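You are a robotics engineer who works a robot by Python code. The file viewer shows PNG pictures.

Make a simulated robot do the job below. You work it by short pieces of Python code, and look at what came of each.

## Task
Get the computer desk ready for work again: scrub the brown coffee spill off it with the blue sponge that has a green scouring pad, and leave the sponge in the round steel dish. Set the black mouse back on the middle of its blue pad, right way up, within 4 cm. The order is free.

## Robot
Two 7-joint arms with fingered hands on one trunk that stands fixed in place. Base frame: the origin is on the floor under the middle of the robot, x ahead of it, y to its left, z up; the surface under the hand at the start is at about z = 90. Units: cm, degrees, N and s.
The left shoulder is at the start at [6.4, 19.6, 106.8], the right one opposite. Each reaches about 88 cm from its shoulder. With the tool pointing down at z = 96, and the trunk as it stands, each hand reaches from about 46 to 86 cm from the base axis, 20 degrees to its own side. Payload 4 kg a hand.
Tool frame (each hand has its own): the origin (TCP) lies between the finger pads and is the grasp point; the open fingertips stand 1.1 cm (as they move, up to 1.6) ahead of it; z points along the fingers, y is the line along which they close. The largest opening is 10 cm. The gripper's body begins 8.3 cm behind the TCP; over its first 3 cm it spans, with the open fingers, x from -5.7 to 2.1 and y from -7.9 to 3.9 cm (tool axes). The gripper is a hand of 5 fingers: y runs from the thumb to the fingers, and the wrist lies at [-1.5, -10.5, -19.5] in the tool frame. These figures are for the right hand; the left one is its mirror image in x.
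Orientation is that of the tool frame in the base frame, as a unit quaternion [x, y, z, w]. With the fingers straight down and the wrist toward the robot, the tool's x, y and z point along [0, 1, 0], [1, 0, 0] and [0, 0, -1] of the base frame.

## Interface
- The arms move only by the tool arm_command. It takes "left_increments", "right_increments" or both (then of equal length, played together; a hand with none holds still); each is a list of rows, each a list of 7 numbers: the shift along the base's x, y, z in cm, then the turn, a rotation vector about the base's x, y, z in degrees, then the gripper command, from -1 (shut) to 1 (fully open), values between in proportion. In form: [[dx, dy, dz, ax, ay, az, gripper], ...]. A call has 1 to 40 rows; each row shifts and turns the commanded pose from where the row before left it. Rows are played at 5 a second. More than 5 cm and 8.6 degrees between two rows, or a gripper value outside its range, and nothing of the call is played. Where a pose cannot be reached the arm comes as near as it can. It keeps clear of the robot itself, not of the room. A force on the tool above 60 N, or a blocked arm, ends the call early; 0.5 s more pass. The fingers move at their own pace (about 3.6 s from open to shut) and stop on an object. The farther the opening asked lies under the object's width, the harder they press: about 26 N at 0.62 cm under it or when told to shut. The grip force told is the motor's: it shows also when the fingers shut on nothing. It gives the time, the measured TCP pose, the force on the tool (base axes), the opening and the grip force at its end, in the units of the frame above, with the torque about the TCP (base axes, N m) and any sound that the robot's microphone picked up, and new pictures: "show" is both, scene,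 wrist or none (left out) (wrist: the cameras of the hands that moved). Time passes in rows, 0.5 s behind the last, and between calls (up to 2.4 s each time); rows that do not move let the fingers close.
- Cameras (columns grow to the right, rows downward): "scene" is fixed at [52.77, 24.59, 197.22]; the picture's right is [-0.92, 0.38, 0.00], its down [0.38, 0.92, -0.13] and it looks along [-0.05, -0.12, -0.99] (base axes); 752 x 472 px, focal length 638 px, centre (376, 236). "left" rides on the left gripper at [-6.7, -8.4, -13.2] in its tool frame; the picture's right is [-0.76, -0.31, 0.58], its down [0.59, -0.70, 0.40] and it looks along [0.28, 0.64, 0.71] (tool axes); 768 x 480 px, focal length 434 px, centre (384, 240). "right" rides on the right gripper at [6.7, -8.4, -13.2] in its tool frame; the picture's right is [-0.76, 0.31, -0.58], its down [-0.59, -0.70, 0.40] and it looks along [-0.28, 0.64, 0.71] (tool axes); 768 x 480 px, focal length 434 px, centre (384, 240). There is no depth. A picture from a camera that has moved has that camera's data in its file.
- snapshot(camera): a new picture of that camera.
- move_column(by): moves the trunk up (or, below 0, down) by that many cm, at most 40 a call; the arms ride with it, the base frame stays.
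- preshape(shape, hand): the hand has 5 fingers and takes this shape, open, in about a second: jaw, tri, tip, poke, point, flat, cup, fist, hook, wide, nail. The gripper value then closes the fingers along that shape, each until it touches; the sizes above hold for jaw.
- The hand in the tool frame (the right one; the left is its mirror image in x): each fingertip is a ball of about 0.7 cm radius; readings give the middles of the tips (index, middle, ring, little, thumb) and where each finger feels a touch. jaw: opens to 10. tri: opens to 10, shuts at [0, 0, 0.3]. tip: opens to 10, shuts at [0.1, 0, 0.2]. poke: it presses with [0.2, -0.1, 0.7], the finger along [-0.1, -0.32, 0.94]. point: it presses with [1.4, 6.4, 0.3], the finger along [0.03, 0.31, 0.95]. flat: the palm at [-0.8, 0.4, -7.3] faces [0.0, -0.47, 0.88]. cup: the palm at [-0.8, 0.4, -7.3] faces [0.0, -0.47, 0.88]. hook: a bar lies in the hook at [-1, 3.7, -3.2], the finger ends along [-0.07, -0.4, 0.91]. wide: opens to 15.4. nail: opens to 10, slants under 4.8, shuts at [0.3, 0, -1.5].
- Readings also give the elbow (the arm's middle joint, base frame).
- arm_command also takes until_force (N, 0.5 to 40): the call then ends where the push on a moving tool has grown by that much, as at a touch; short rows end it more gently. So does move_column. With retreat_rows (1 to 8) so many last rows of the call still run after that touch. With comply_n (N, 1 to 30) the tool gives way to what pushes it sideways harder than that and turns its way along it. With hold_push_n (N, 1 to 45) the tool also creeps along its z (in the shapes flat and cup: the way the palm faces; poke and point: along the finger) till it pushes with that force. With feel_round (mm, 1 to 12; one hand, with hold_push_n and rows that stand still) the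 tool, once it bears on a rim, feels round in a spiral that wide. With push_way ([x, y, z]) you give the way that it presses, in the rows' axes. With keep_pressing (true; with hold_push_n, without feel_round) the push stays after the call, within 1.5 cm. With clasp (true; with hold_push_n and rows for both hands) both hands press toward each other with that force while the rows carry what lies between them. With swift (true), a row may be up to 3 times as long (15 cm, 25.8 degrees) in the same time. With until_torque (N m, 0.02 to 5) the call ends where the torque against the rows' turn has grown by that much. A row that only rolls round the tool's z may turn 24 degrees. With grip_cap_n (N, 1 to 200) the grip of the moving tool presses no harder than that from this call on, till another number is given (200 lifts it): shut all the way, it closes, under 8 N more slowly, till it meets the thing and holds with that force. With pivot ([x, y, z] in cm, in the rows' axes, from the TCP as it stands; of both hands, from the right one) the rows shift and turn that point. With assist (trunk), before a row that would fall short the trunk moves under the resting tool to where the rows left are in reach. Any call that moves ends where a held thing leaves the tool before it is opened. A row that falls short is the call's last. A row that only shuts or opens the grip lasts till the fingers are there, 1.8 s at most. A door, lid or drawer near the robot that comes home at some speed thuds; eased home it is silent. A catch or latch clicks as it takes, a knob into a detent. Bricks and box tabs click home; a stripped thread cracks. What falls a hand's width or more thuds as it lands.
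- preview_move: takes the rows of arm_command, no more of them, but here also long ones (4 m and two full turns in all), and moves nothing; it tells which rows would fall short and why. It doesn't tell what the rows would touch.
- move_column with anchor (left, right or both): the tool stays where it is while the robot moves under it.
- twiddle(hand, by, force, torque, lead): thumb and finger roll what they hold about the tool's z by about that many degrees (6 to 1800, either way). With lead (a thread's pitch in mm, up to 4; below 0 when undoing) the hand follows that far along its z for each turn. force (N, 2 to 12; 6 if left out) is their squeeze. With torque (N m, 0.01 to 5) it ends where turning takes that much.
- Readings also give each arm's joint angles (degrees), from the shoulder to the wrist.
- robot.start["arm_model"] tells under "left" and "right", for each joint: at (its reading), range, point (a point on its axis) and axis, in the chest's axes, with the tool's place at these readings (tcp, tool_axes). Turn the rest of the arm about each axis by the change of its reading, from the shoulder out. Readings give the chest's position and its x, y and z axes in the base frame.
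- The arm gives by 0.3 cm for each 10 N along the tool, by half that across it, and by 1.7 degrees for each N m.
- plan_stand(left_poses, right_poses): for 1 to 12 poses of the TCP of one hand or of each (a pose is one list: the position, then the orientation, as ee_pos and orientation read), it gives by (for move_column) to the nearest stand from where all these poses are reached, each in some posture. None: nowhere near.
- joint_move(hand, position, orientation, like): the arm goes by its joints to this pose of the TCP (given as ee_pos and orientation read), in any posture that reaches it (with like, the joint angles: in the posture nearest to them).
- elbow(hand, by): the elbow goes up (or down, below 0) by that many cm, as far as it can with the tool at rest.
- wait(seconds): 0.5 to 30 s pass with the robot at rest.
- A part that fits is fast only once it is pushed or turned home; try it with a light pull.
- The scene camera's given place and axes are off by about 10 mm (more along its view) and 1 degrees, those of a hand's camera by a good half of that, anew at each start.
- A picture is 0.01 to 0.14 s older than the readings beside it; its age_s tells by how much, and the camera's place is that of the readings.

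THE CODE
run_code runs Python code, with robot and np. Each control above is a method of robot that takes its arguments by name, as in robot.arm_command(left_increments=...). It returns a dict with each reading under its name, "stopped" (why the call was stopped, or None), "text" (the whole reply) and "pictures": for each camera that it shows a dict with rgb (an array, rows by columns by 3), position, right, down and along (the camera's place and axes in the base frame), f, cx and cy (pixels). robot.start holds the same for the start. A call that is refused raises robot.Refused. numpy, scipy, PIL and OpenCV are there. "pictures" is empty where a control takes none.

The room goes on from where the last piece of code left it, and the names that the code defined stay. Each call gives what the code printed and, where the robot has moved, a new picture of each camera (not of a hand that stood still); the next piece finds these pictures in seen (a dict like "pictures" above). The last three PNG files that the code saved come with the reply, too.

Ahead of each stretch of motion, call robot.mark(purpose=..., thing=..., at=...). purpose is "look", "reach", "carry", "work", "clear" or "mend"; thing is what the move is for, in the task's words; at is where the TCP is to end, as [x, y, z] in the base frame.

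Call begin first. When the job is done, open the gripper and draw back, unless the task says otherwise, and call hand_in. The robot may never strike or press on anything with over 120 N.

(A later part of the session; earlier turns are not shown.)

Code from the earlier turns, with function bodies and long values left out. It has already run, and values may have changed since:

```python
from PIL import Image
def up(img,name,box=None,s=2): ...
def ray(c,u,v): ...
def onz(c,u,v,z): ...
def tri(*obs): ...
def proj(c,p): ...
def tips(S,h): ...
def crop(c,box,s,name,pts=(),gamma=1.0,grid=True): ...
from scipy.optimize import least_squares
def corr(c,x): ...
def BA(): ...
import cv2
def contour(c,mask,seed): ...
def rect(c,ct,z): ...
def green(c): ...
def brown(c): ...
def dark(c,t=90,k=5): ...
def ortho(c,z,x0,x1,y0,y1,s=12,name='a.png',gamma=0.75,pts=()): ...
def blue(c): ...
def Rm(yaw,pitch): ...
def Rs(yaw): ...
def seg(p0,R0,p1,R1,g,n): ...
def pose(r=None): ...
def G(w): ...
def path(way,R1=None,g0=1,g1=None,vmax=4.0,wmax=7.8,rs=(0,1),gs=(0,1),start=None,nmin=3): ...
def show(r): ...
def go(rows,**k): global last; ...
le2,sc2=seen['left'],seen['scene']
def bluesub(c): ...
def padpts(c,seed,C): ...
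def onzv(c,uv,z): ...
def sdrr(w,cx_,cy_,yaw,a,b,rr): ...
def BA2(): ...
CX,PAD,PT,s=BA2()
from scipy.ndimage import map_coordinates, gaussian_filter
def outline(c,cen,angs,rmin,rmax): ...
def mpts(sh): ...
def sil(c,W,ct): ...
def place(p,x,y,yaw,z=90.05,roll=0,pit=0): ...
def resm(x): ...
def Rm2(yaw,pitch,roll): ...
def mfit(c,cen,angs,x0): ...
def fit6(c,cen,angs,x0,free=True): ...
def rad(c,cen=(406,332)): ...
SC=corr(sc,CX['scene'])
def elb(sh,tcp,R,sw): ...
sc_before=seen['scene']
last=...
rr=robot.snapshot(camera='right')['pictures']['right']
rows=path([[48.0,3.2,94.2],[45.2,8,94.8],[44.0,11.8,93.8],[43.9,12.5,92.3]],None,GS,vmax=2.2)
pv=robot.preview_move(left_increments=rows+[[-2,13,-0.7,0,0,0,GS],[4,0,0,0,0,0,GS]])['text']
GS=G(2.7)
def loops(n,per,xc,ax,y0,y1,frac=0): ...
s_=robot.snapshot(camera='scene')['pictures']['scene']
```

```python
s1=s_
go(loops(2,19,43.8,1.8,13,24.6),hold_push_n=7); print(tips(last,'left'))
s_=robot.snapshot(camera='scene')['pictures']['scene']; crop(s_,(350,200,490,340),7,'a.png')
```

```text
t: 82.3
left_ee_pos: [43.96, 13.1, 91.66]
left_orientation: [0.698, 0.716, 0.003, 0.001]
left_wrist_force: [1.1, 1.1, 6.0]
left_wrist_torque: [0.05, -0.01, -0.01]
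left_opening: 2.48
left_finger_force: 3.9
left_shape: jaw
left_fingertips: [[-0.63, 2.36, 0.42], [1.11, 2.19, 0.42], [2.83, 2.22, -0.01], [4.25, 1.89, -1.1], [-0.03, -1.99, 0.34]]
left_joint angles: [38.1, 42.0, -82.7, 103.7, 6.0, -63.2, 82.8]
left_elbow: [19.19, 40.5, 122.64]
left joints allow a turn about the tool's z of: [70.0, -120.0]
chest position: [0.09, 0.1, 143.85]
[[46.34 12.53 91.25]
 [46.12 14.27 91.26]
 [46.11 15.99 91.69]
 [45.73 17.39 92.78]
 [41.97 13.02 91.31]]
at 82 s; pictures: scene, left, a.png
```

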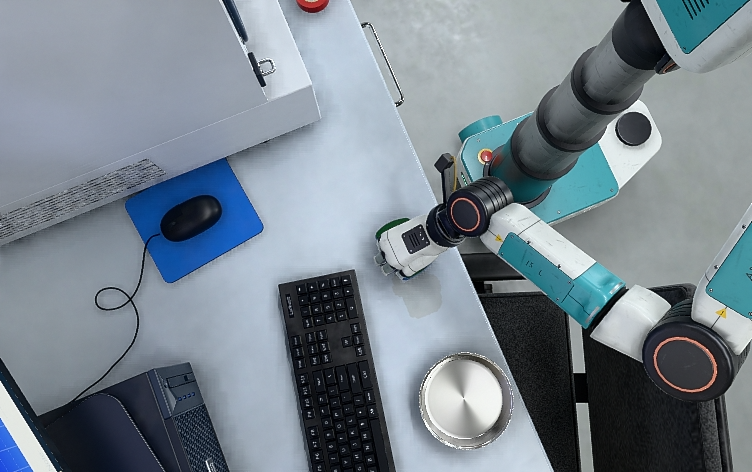

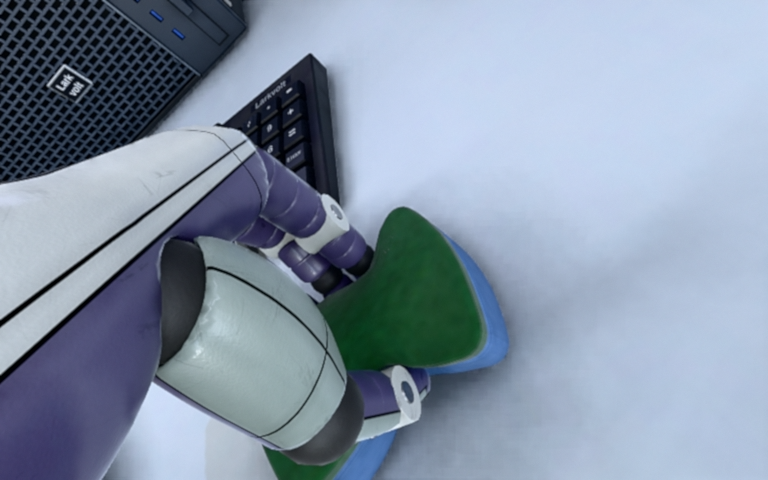

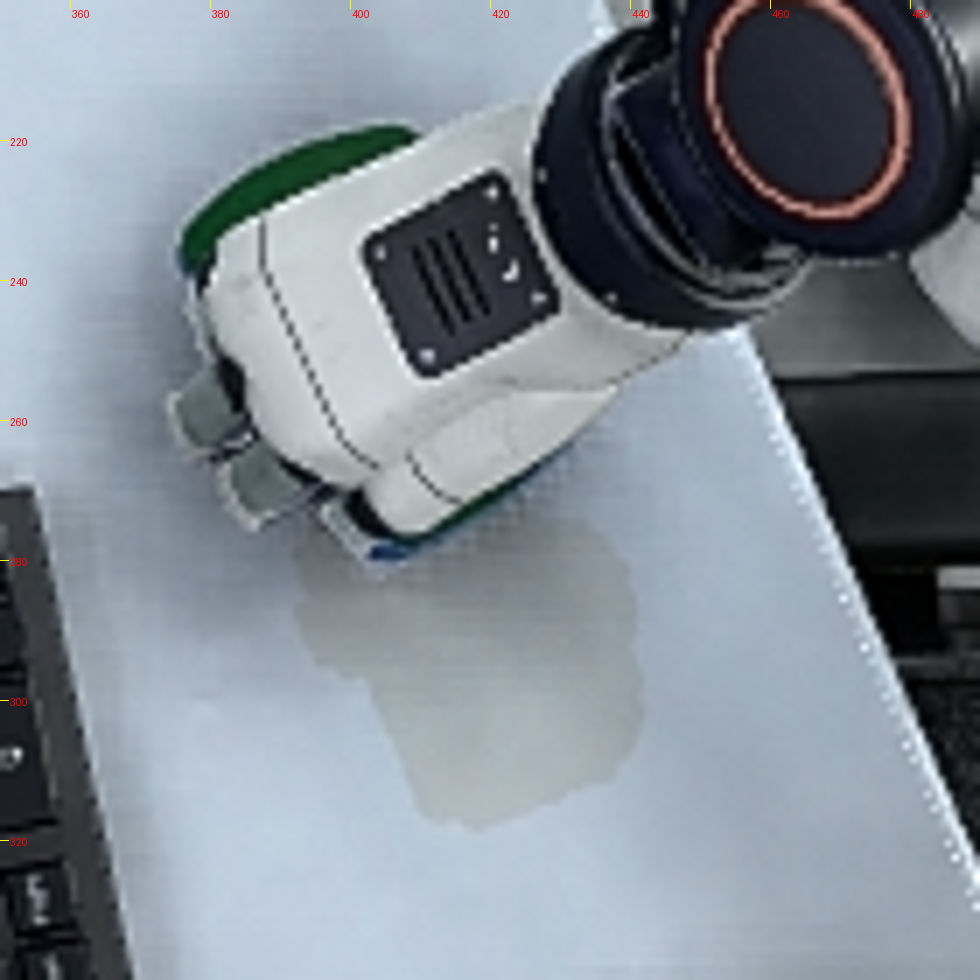

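```python
s2=s_
def tint(c):
    a=gaussian_filter(c['rgb'].astype(float),(0.8,0.8,0))+1; return np.log(a[...,0]/a[...,2])
def film(c):
    t=tint(c)-tint(sc_before); ref=np.mean([t[322:335,405:440].mean(),t[300:315,385:398].mean(),t[290:310,446:456].mean()])
    return np.array([t[v-2:v+3,u-2:u+3].mean()-ref for u,v in ((420,297),(417,312),(436,303),(434,282),(398,289),(408,300),(415,284))])*100
print(film(s1),film(s2))
last=robot.wait(seconds=3); s3=robot.snapshot(camera='scene')['pictures']['scene']; print(film(s3))
def tim(cs,name='a.png'):
    Image.fromarray(np.hstack([cv2.resize(np.clip(90+(tint(c)-tint(sc_before))[215:360,360:480]*900,0,255).astype(np.uint8),None,fx=4,fy=4) for c in cs])).save(name)
tim([s1,s2,s3])
```

```text
[-417.95  -61.63 -107.95  -29.6  -102.55 -195.28 -436.11] [-421.51  -65.85 -111.5   -33.83 -107.47 -199.09 -440.94]
[-423.17  -67.22 -112.89  -35.69 -108.83 -200.76 -442.46]
at 85 s; pictures: scene, a.png
```

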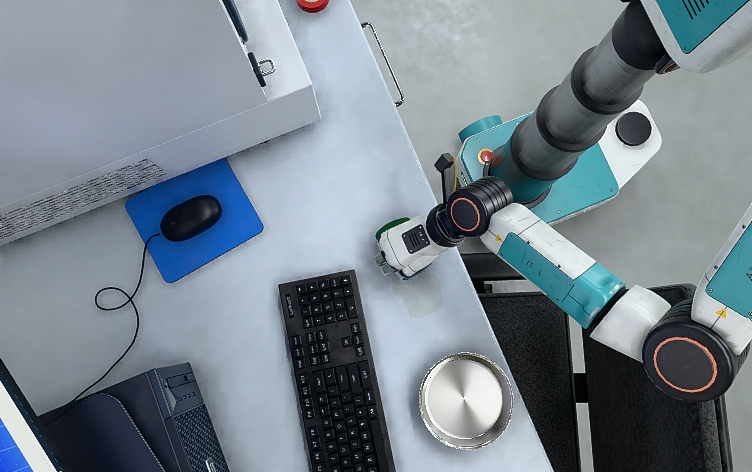

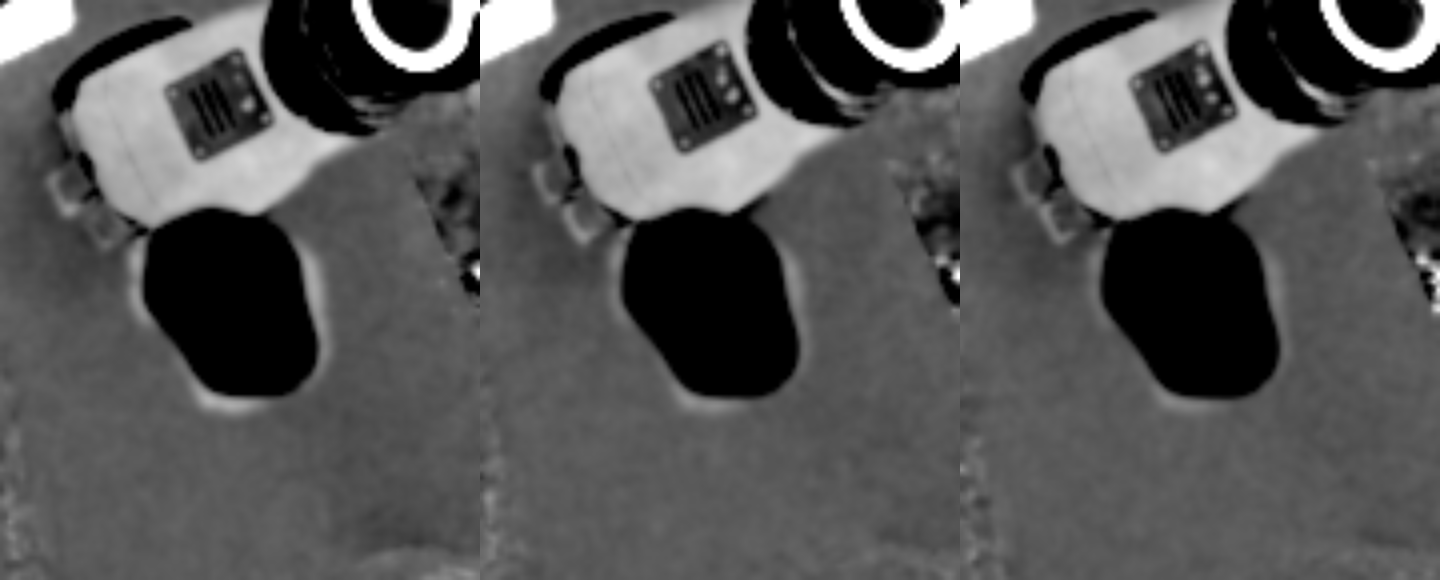

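```python
def film(c):
    t=tint(c); ref=np.mean([t[322:335,405:440].mean(),t[300:315,385:398].mean(),t[290:310,446:456].mean()])
    return np.array([t[v-2:v+3,u-2:u+3].mean()-ref for u,v in ((420,297),(417,312),(436,303),(434,282),(398,289),(408,300),(415,284),(410,271))])*100
print(film(s1),film(s2),film(s3))
print('sponge ends',onz(SC,350+290/7,200+148/7,92.8),onz(SC,350+480/7,200+513/7,92.6),pose()[0])
robot.mark(purpose='carry',thing='blue sponge with a green scouring pad',at=[43.8,39.5,92.4])
rows=path([[43.95,14.0,95.5],[43.9,22,98.6],[43.85,33,98.8],[43.8,39.5,97.3]],None,GS,vmax=2.8)
pv=robot.preview_move(left_increments=rows+[[0,0,-5,0,0,0,GS]])['text']; print(len(rows),pv)
if pv.startswith('every'): go(rows)
s4=robot.snapshot(camera='scene')['pictures']['scene']; crop(s4,(330,180,530,470),4,'a.png'); print(film(s4))
```

```text
[ 9.39 11.76  9.78  9.43 11.31  9.96  9.25 11.12] [ 5.83  7.54  6.24  5.2   6.39  6.15  4.42 11.25] [ 4.17  6.17  4.85  3.34  5.03  4.48  2.9  11.6 ]
sponge ends [43.85  8.74 92.8 ] [43.03 18.46 92.6 ] [43.95 13.08 91.68]
16 every row is in reach
left fingertips at the last pose, as now bent (base frame): [[46.1, 38.7, 91.3], [45.8, 40.4, 91.4], [46.0, 42.1, 91.8], [45.4, 43.6, 92.9], [41.3, 39.1, 91.4]]
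t: 89.7
left_ee_pos: [43.4, 39.18, 97.03]
left_orientation: [0.698, 0.716, 0.003, 0.0]
left_wrist_force: [-1.1, 0.5, -0.5]
left_wrist_torque: [-0.02, 0.01, 0.0]
left_opening: 2.35
left_finger_force: 3.8
left_shape: jaw
left_fingertips: [[-0.67, 2.27, 0.43], [1.09, 2.19, 0.41], [2.77, 2.36, 0.01], [4.36, 1.75, -1.11], [-0.21, -2.02, 0.47]]
left_joint angles: [41.4, 75.3, -81.5, 102.5, 24.1, -30.9, 67.7]
left_elbow: [9.89, 52.02, 135.32]
left joints allow a turn about the tool's z of: [10.0, -150.0]
chest position: [0.03, 0.01, 143.8]
[2.96 3.91 3.48 3.72 3.7  2.25 3.38 2.75]
at 90 s; pictures: scene, left, a.png
```

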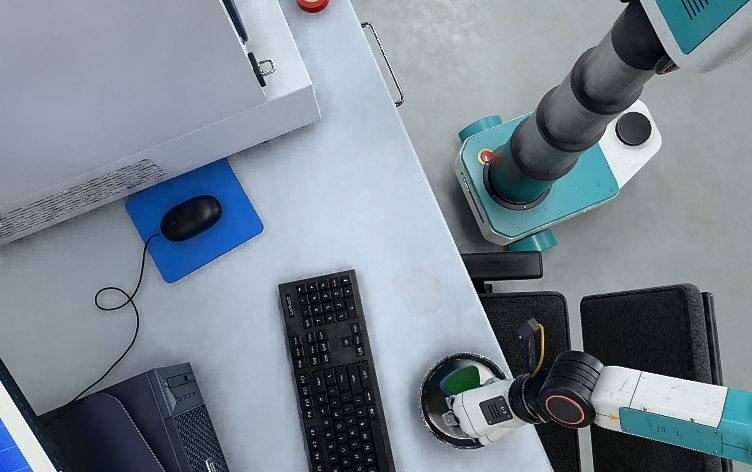

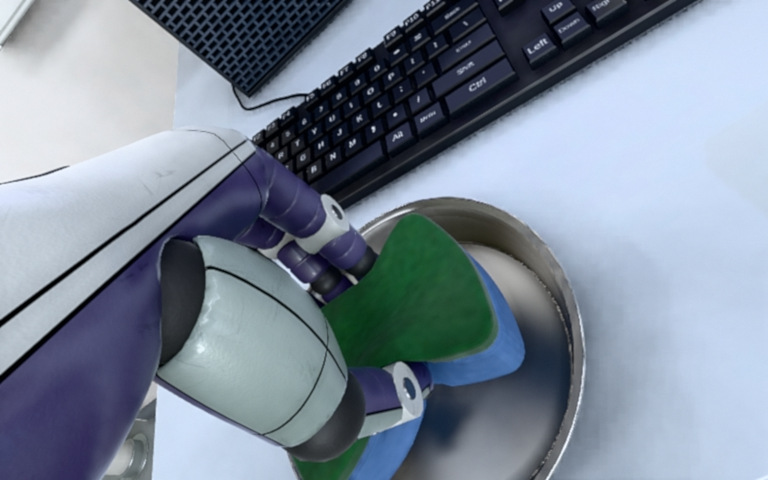

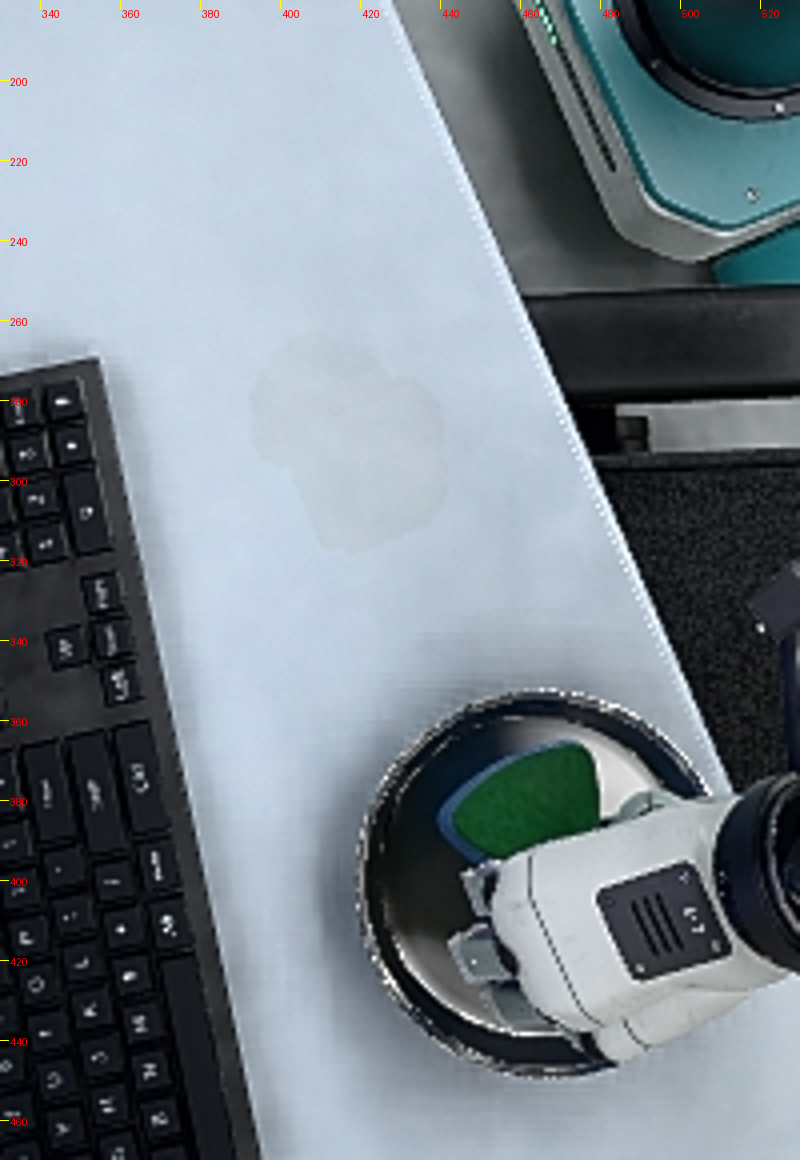

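```python
last=robot.wait(seconds=6); show(last)
s5=robot.snapshot(camera='scene')['pictures']['scene']; print(film(s5)); le15=robot.snapshot(camera='left')['pictures']['left']; C=corr(le15,CX['left'])
uv=np.array([(360,229),(400,206),(445,197),(495,205),(540,236),(570,282),(585,345),(581,405),(565,450),(550,477)],float)
for z in (93.0,93.5,94):
    w=onzv(C,uv,z)[:,:2]; s=least_squares(lambda x:np.linalg.norm(w-x[:2],axis=1)-x[2],[44,40,7.5]); print(z,s.x,np.abs(s.fun).max())
print('sponge -y corners (top)',tri((SC,330+453/4,180+818/4),(C,412,212)),tri((SC,330+588/4,180+745/4),(C,495,340)))
crop(s5,(300,150,530,400),4,'a.png')
Image.fromarray(np.hstack([cv2.resize(np.clip(230+tint(c)[150:360,310:490]*1100,0,255).astype(np.uint8),None,fx=4,fy=4) for c in (s4,s5)])).save('b.png')
crop(C,(250,170,620,480),3,'c.png',pts=list(uv))
```

```text
t: 95.8
left_ee_pos: [43.4, 39.18, 97.03]
left_orientation: [0.698, 0.716, 0.003, 0.001]
left_wrist_force: [-0.3, -0.3, -0.2]
left_mean force: [0.03, 0.02, -0.25]
left_wrist_torque: [0.0, -0.02, -0.01]
left_opening: 2.55
left_finger_force: 0.8
left_shape: jaw
left_fingertips: [[-0.59, 2.63, 0.48], [1.12, 2.28, 0.47], [2.73, 2.56, 0.06], [4.36, 1.75, -1.11], [-0.09, -2.65, 0.49]]
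left_joint angles: [41.4, 75.3, -81.5, 102.5, 24.1, -30.9, 67.7]
left_elbow: [9.89, 52.02, 135.32]
chest position: [0.03, 0.01, 143.8]
[1.72 1.97 2.13 2.38 1.73 0.51 2.09 2.1 ]
93.0 [44.52 40.27  7.98] 0.021509269756128546
93.5 [44.24 40.03  7.74] 0.020873181350926195
94 [43.97 39.79  7.51] 0.020237092072241225
sponge -y corners (top) (array([46.6 , 35.75, 97.76]), [0.11, 0.11]) (array([40.67, 35.28, 97.2 ]), [0.09, 0.09])
at 96 s; pictures: scene, a.png, b.png, c.png
```

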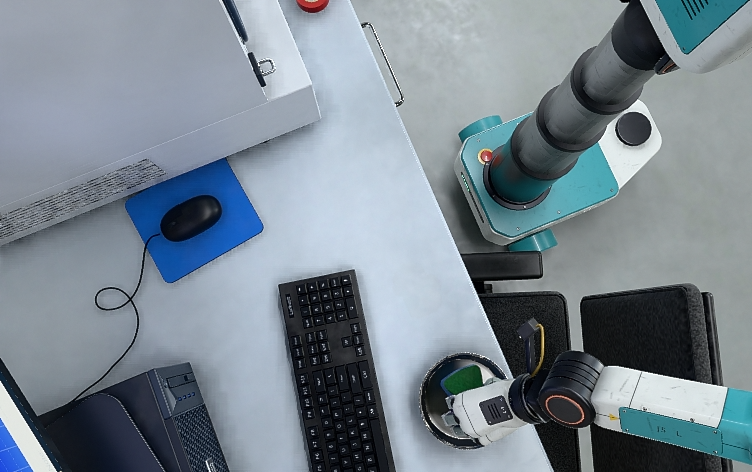

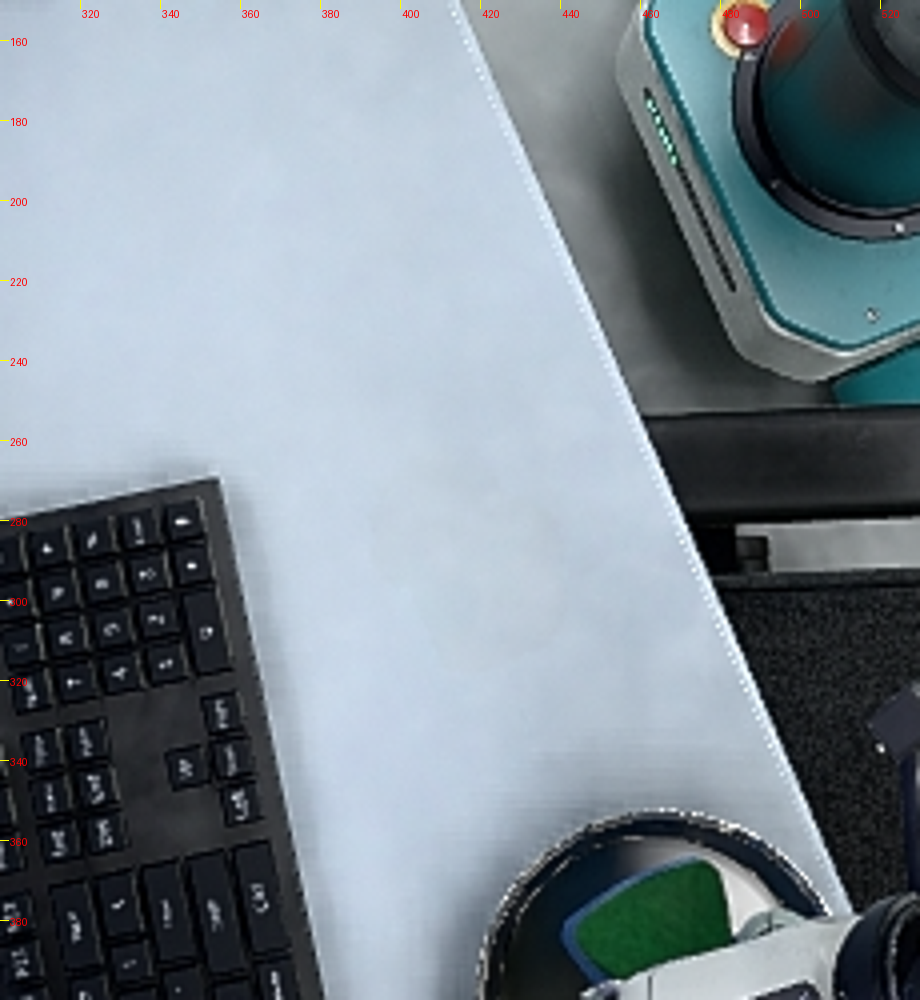

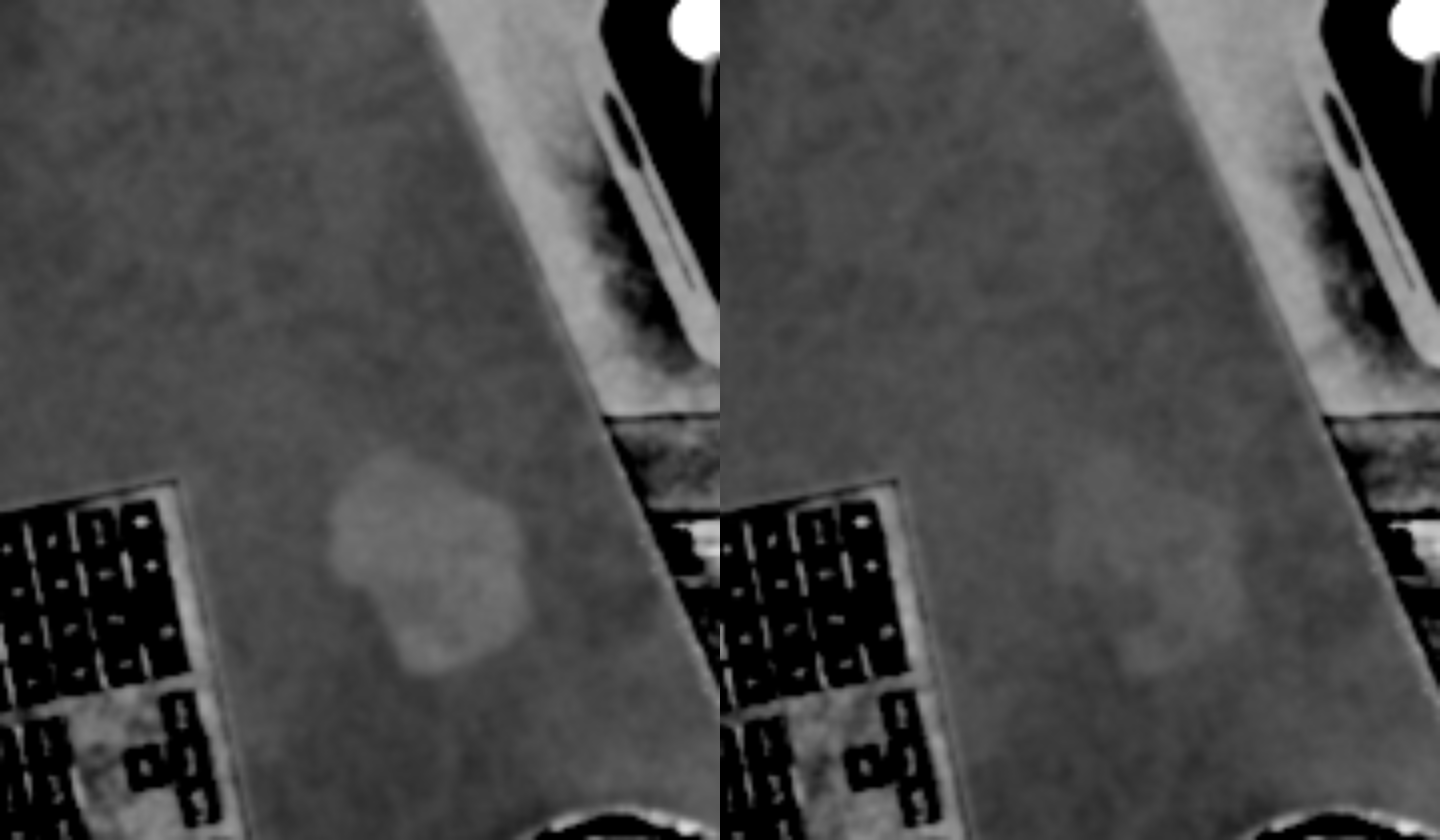

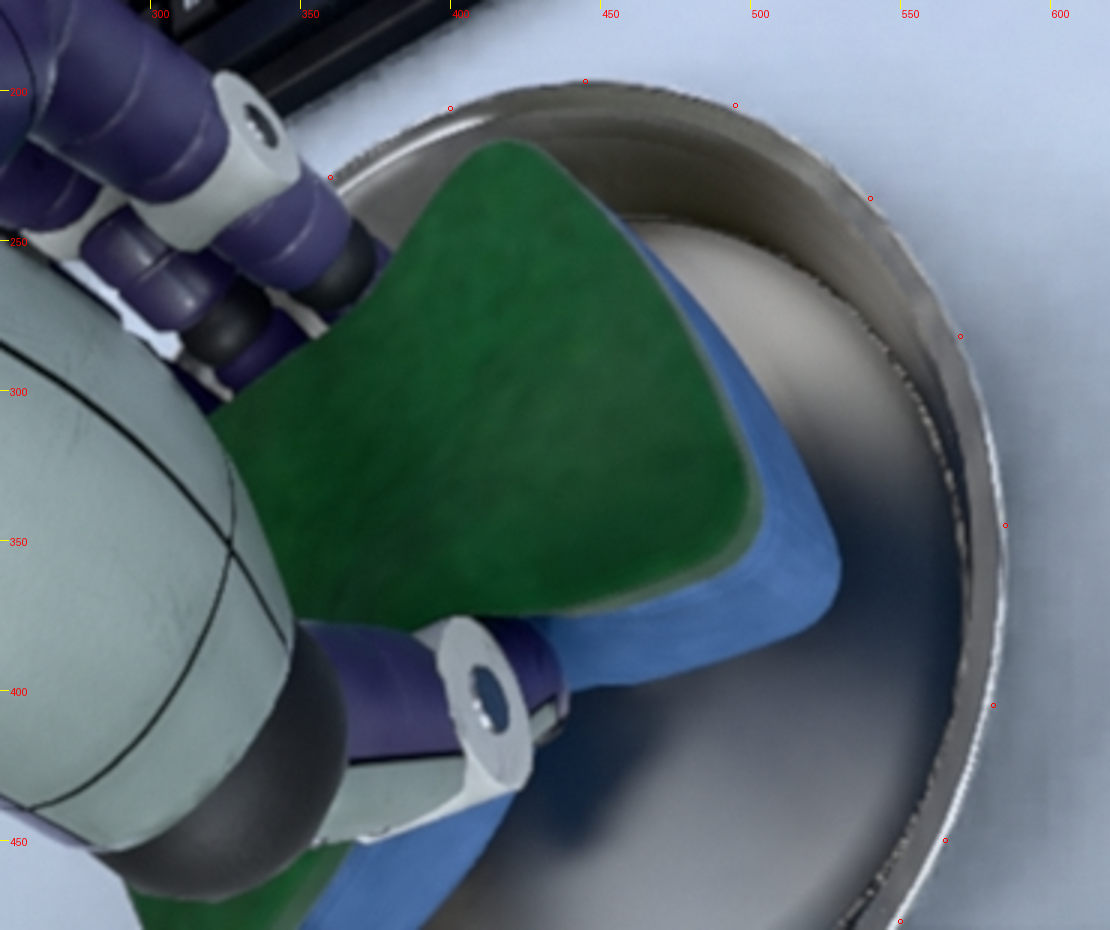

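```python
robot.mark(purpose='carry',thing='blue sponge with a green scouring pad',at=[43.95,39.25,92.3])
rows=path([[43.9,39.25,95.3],[43.95,39.25,92.9]],None,GS,vmax=1.0)+[[0,0,-0.2,0,0,0,GS]]*4
go(rows,until_force=2.5)
if last['left_ee_pos'][2]<92.9:
    robot.mark(purpose='clear',thing='blue sponge with a green scouring pad',at=[42,37,108])
    go([[0,0,0,0,0,0,G(7.4)]]); print(tips(last,'left'))
```

```text
t: 98.1
left_ee_pos: [44.11, 39.24, 93.72]
left_orientation: [0.698, 0.716, 0.003, 0.0]
left_wrist_force: [0.9, -0.9, 0.8]
left_wrist_torque: [-0.02, 0.0, 0.0]
left_opening: 2.62
left_finger_force: 0.7
left_shape: jaw
left_fingertips: [[-0.59, 2.63, 0.48], [1.12, 2.28, 0.47], [2.73, 2.56, 0.06], [4.36, 1.75, -1.11], [-0.09, -2.65, 0.49]]
left_joint angles: [38.7, 71.1, -80.9, 96.6, 21.0, -28.6, 69.3]
left_elbow: [11.34, 51.18, 133.41]
left joints allow a turn about the tool's z of: [20.0, -170.0]
chest position: [0.01, -0.01, 143.8]
stopped in row 6 (left hand): the force on the tool changed by as much as was asked; the commanded pose now lies on the row's line, as far along as the tool got
at 98 s; pictures: scene, left
```

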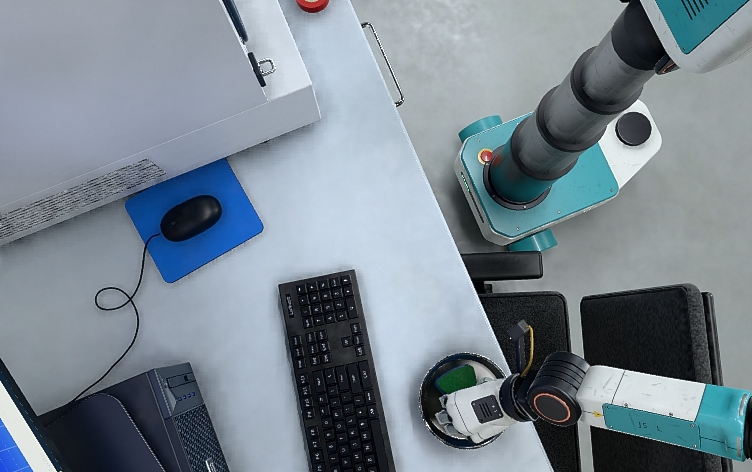

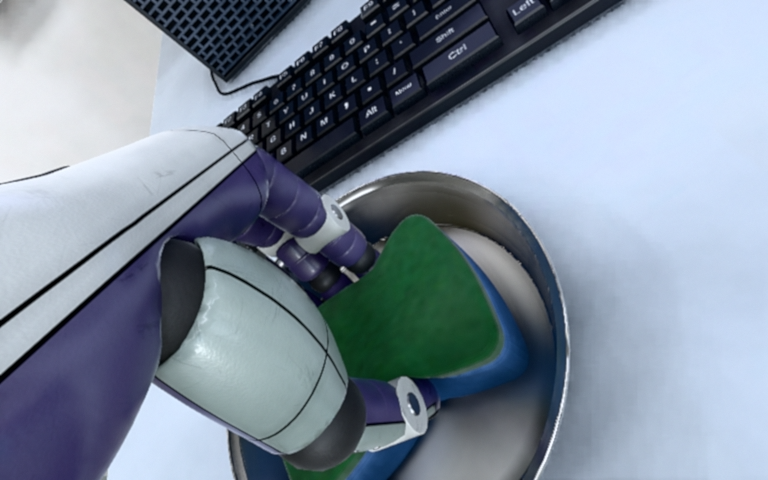

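```python
go([[-0.02,0,-0.2,0,0,0,GS]]*6,until_force=3)
if last['left_ee_pos'][2]<93.3:
    robot.mark(purpose='clear',thing='blue sponge with a green scouring pad',at=[42,37,108])
    go([[0,0,0,0,0,0,G(7.5)]]); print(tips(last,'left'))
```

```text
t: 99.3
left_ee_pos: [44.24, 39.23, 93.53]
left_orientation: [0.698, 0.716, 0.003, 0.0]
left_wrist_force: [0.1, -0.3, 2.2]
left_wrist_torque: [0.0, 0.04, 0.01]
left_opening: 2.63
left_finger_force: 0.8
left_shape: jaw
left_fingertips: [[-0.59, 2.63, 0.48], [1.12, 2.28, 0.47], [2.73, 2.56, 0.06], [4.36, 1.75, -1.11], [-0.09, -2.65, 0.49]]
left_joint angles: [38.4, 70.9, -80.7, 96.2, 20.9, -28.3, 69.3]
left_elbow: [11.23, 51.25, 133.25]
left joints allow a turn about the tool's z of: [20.0, -170.0]
chest position: [0.01, -0.01, 143.8]
stopped in row 4 (left hand): the force on the tool changed by as much as was asked; the commanded pose now lies on the row's line, as far along as the tool got
at 99 s; pictures: scene
```

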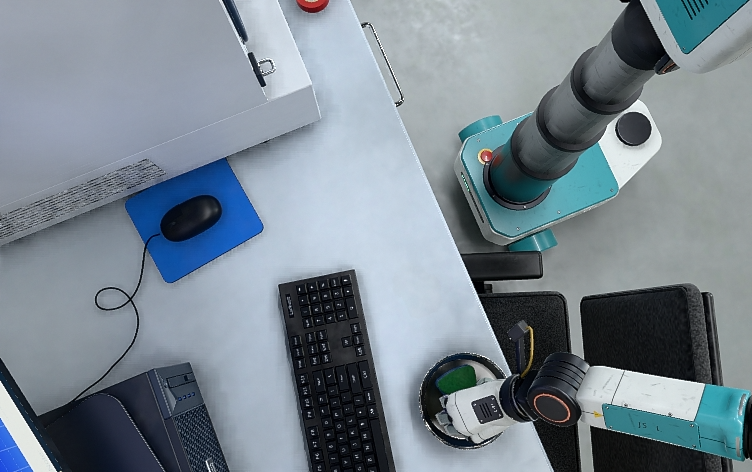

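```python
robot.mark(purpose='clear',thing='blue sponge with a green scouring pad',at=[41,29,113])
go([[0,0,0,0,0,0,G(8.0)]]*2)
ft=np.array(last['left_fingertips'])
if ft[0,1]-ft[4,1]>8.7:
    rows=path([[44.2,39.2,99],[43.3,36.5,106.5],[41,29,113]],None,G(8.0),1,vmax=3.0,gs=(0.2,0.9))
    pv=robot.preview_move(left_increments=rows)['text']; print(len(rows),pv)
    if pv.startswith('every'): go(rows)
s6=robot.snapshot(camera='scene')['pictures']['scene']; print(film(s6))
mm=contour(s6,dark(s6,75,3),(180,222)); print('mouse',rect(SC,mm,91.3),'pad',rect(SC,contour(s6,blue(s6),(230,215)),90.36))
crop(s6,(350,230,540,470),5,'a.png')
Image.fromarray(np.clip(np.abs(s6['rgb'].astype(int)-sc2['rgb'])*2,0,255).astype(np.uint8)).resize((1504,944)).save('b.png')
```

```text
t: 100.5
left_ee_pos: [44.21, 39.3, 93.46]
left_orientation: [0.698, 0.716, 0.003, 0.0]
left_wrist_force: [-0.8, 0.1, -0.1]
left_mean force: [-0.04, -0.16, 0.72]
left_wrist_torque: [0.0, 0.02, -0.03]
left_opening: 8.02
left_finger_force: 0.0
left_shape: jaw
left_fingertips: [[-0.58, 4.71, 0.27], [1.08, 4.71, 0.36], [2.73, 4.82, -0.1], [4.3, 4.72, -1.68], [0.07, -4.8, 0.29]]
left_joint angles: [38.3, 70.8, -80.7, 96.1, 20.7, -28.2, 69.4]
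left_elbow: [11.12, 50.91, 132.89]
left joints allow a turn about the tool's z of: [20.0, -170.0]
chest position: [0.03, 0.02, 143.8]
11 every row is in reach
left fingertips at the last pose, as now bent (base frame): [[45.6, 28.5, 112.7], [45.6, 30.2, 112.6], [45.6, 31.9, 113.0], [45.5, 33.4, 114.7], [36.1, 28.9, 112.7]]
t: 103.1
left_ee_pos: [40.81, 28.97, 112.89]
left_orientation: [0.698, 0.716, 0.003, 0.001]
left_wrist_force: [-0.5, -0.4, 0.0]
left_wrist_torque: [0.01, -0.01, 0.02]
left_opening: 9.88
left_finger_force: 0.1
left_shape: jaw
left_fingertips: [[-0.67, 5.48, 0.0], [1.1, 5.75, 0.4], [2.66, 5.83, 0.0], [4.29, 5.35, -2.15], [-0.01, -5.78, 0.32]]
left_joint angles: [50.7, 80.7, -71.6, 132.8, 36.7, -60.4, 66.8]
left_elbow: [9.18, 53.04, 139.34]
left joints allow a turn about the tool's z of: [220.0, -110.0]
chest position: [0.03, 0.01, 143.8]
[1.56 1.97 2.43 2.37 1.47 0.56 2.12 1.99]
mouse [74.92 -4.87 10.93  6.29  3.57] pad [74.51 -5.23 19.21 16.58  7.69]
at 103 s; pictures: scene, left, a.png, b.png
```

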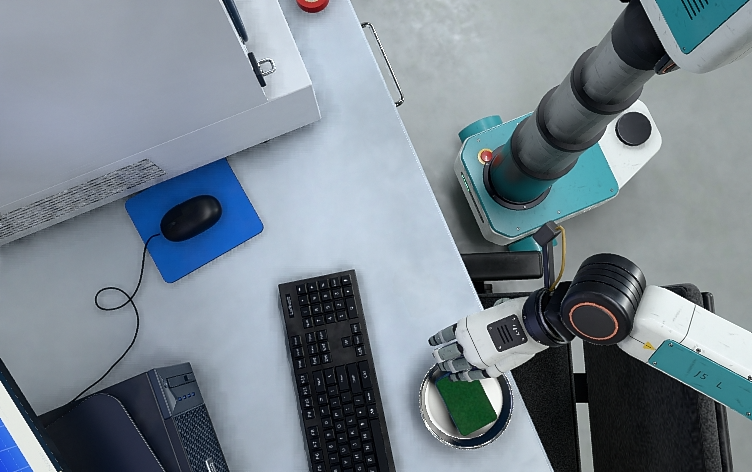

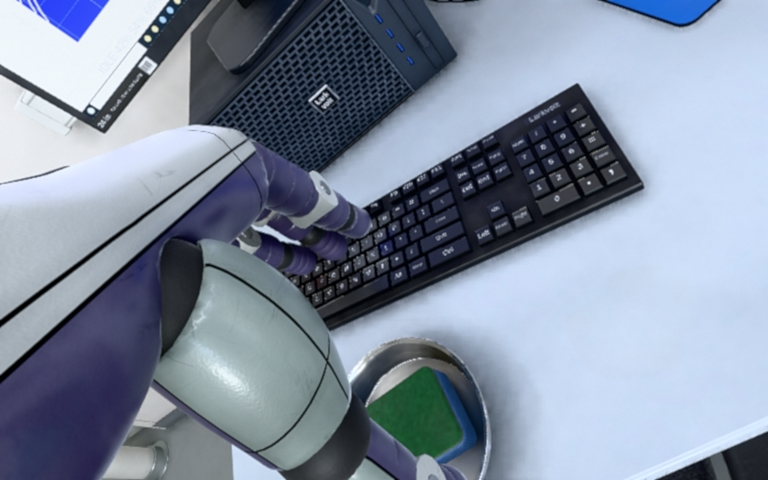

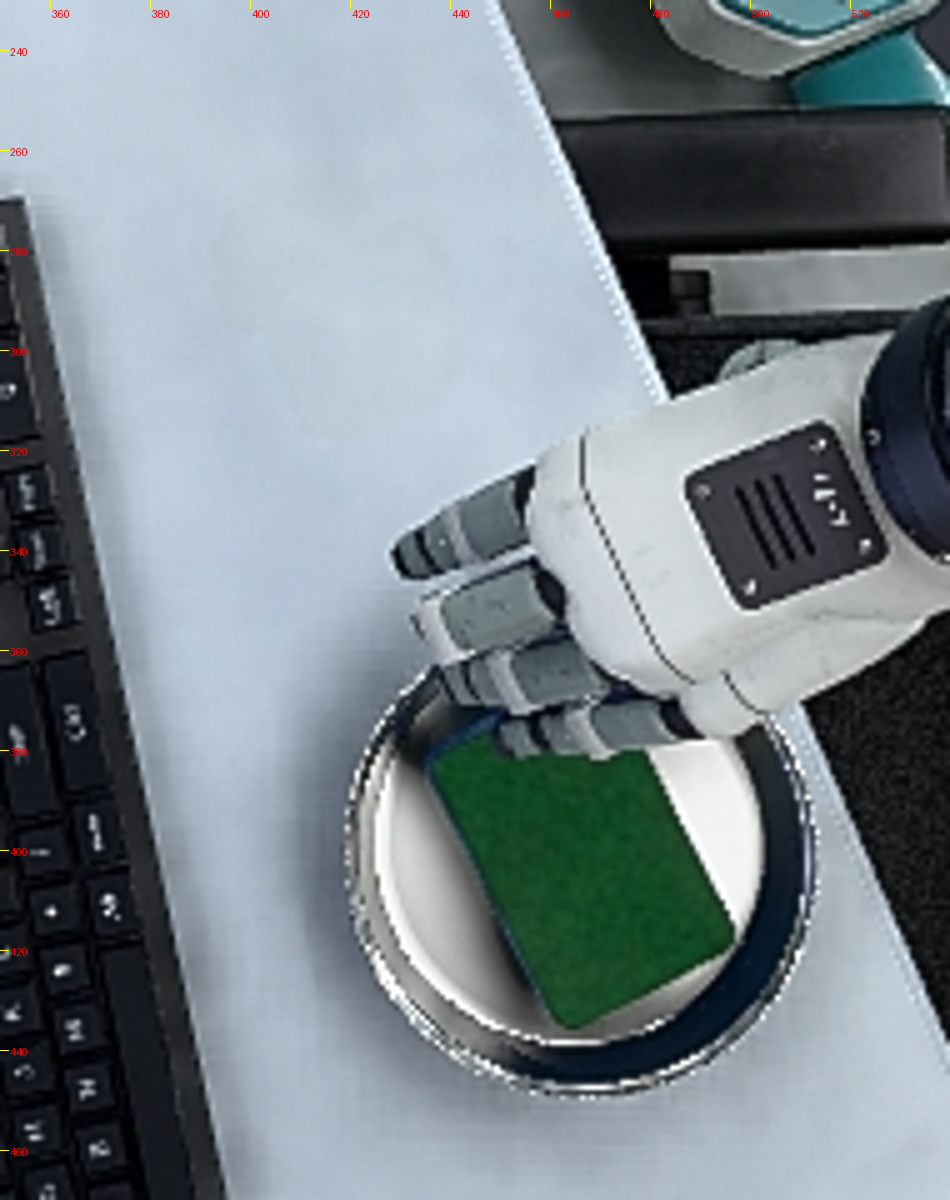

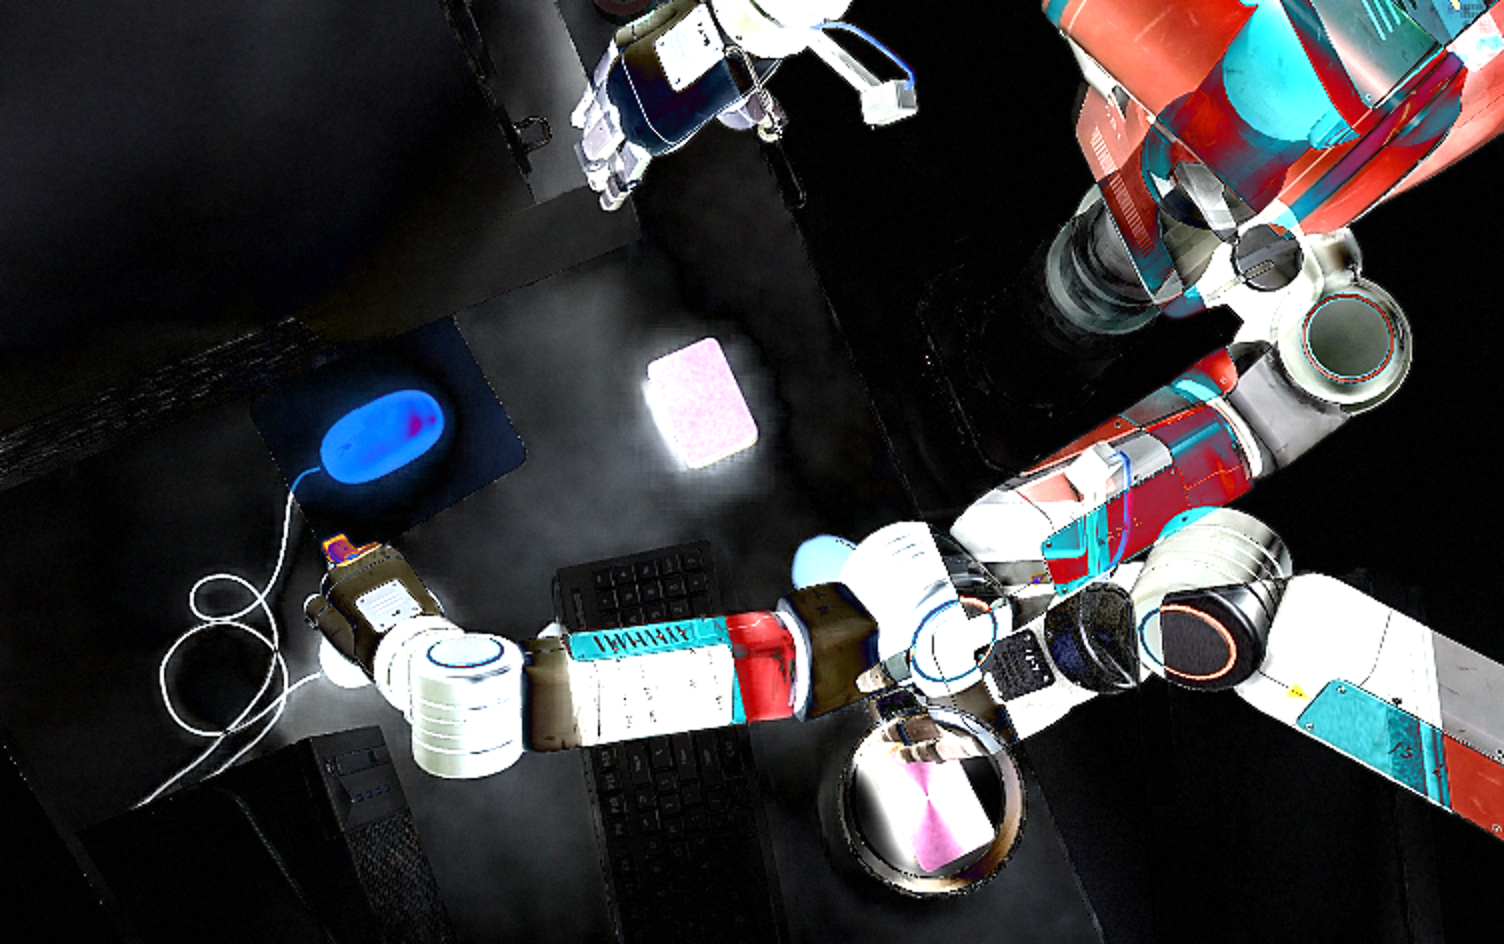

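Request:
hand_in()

```text
Handed in.
```

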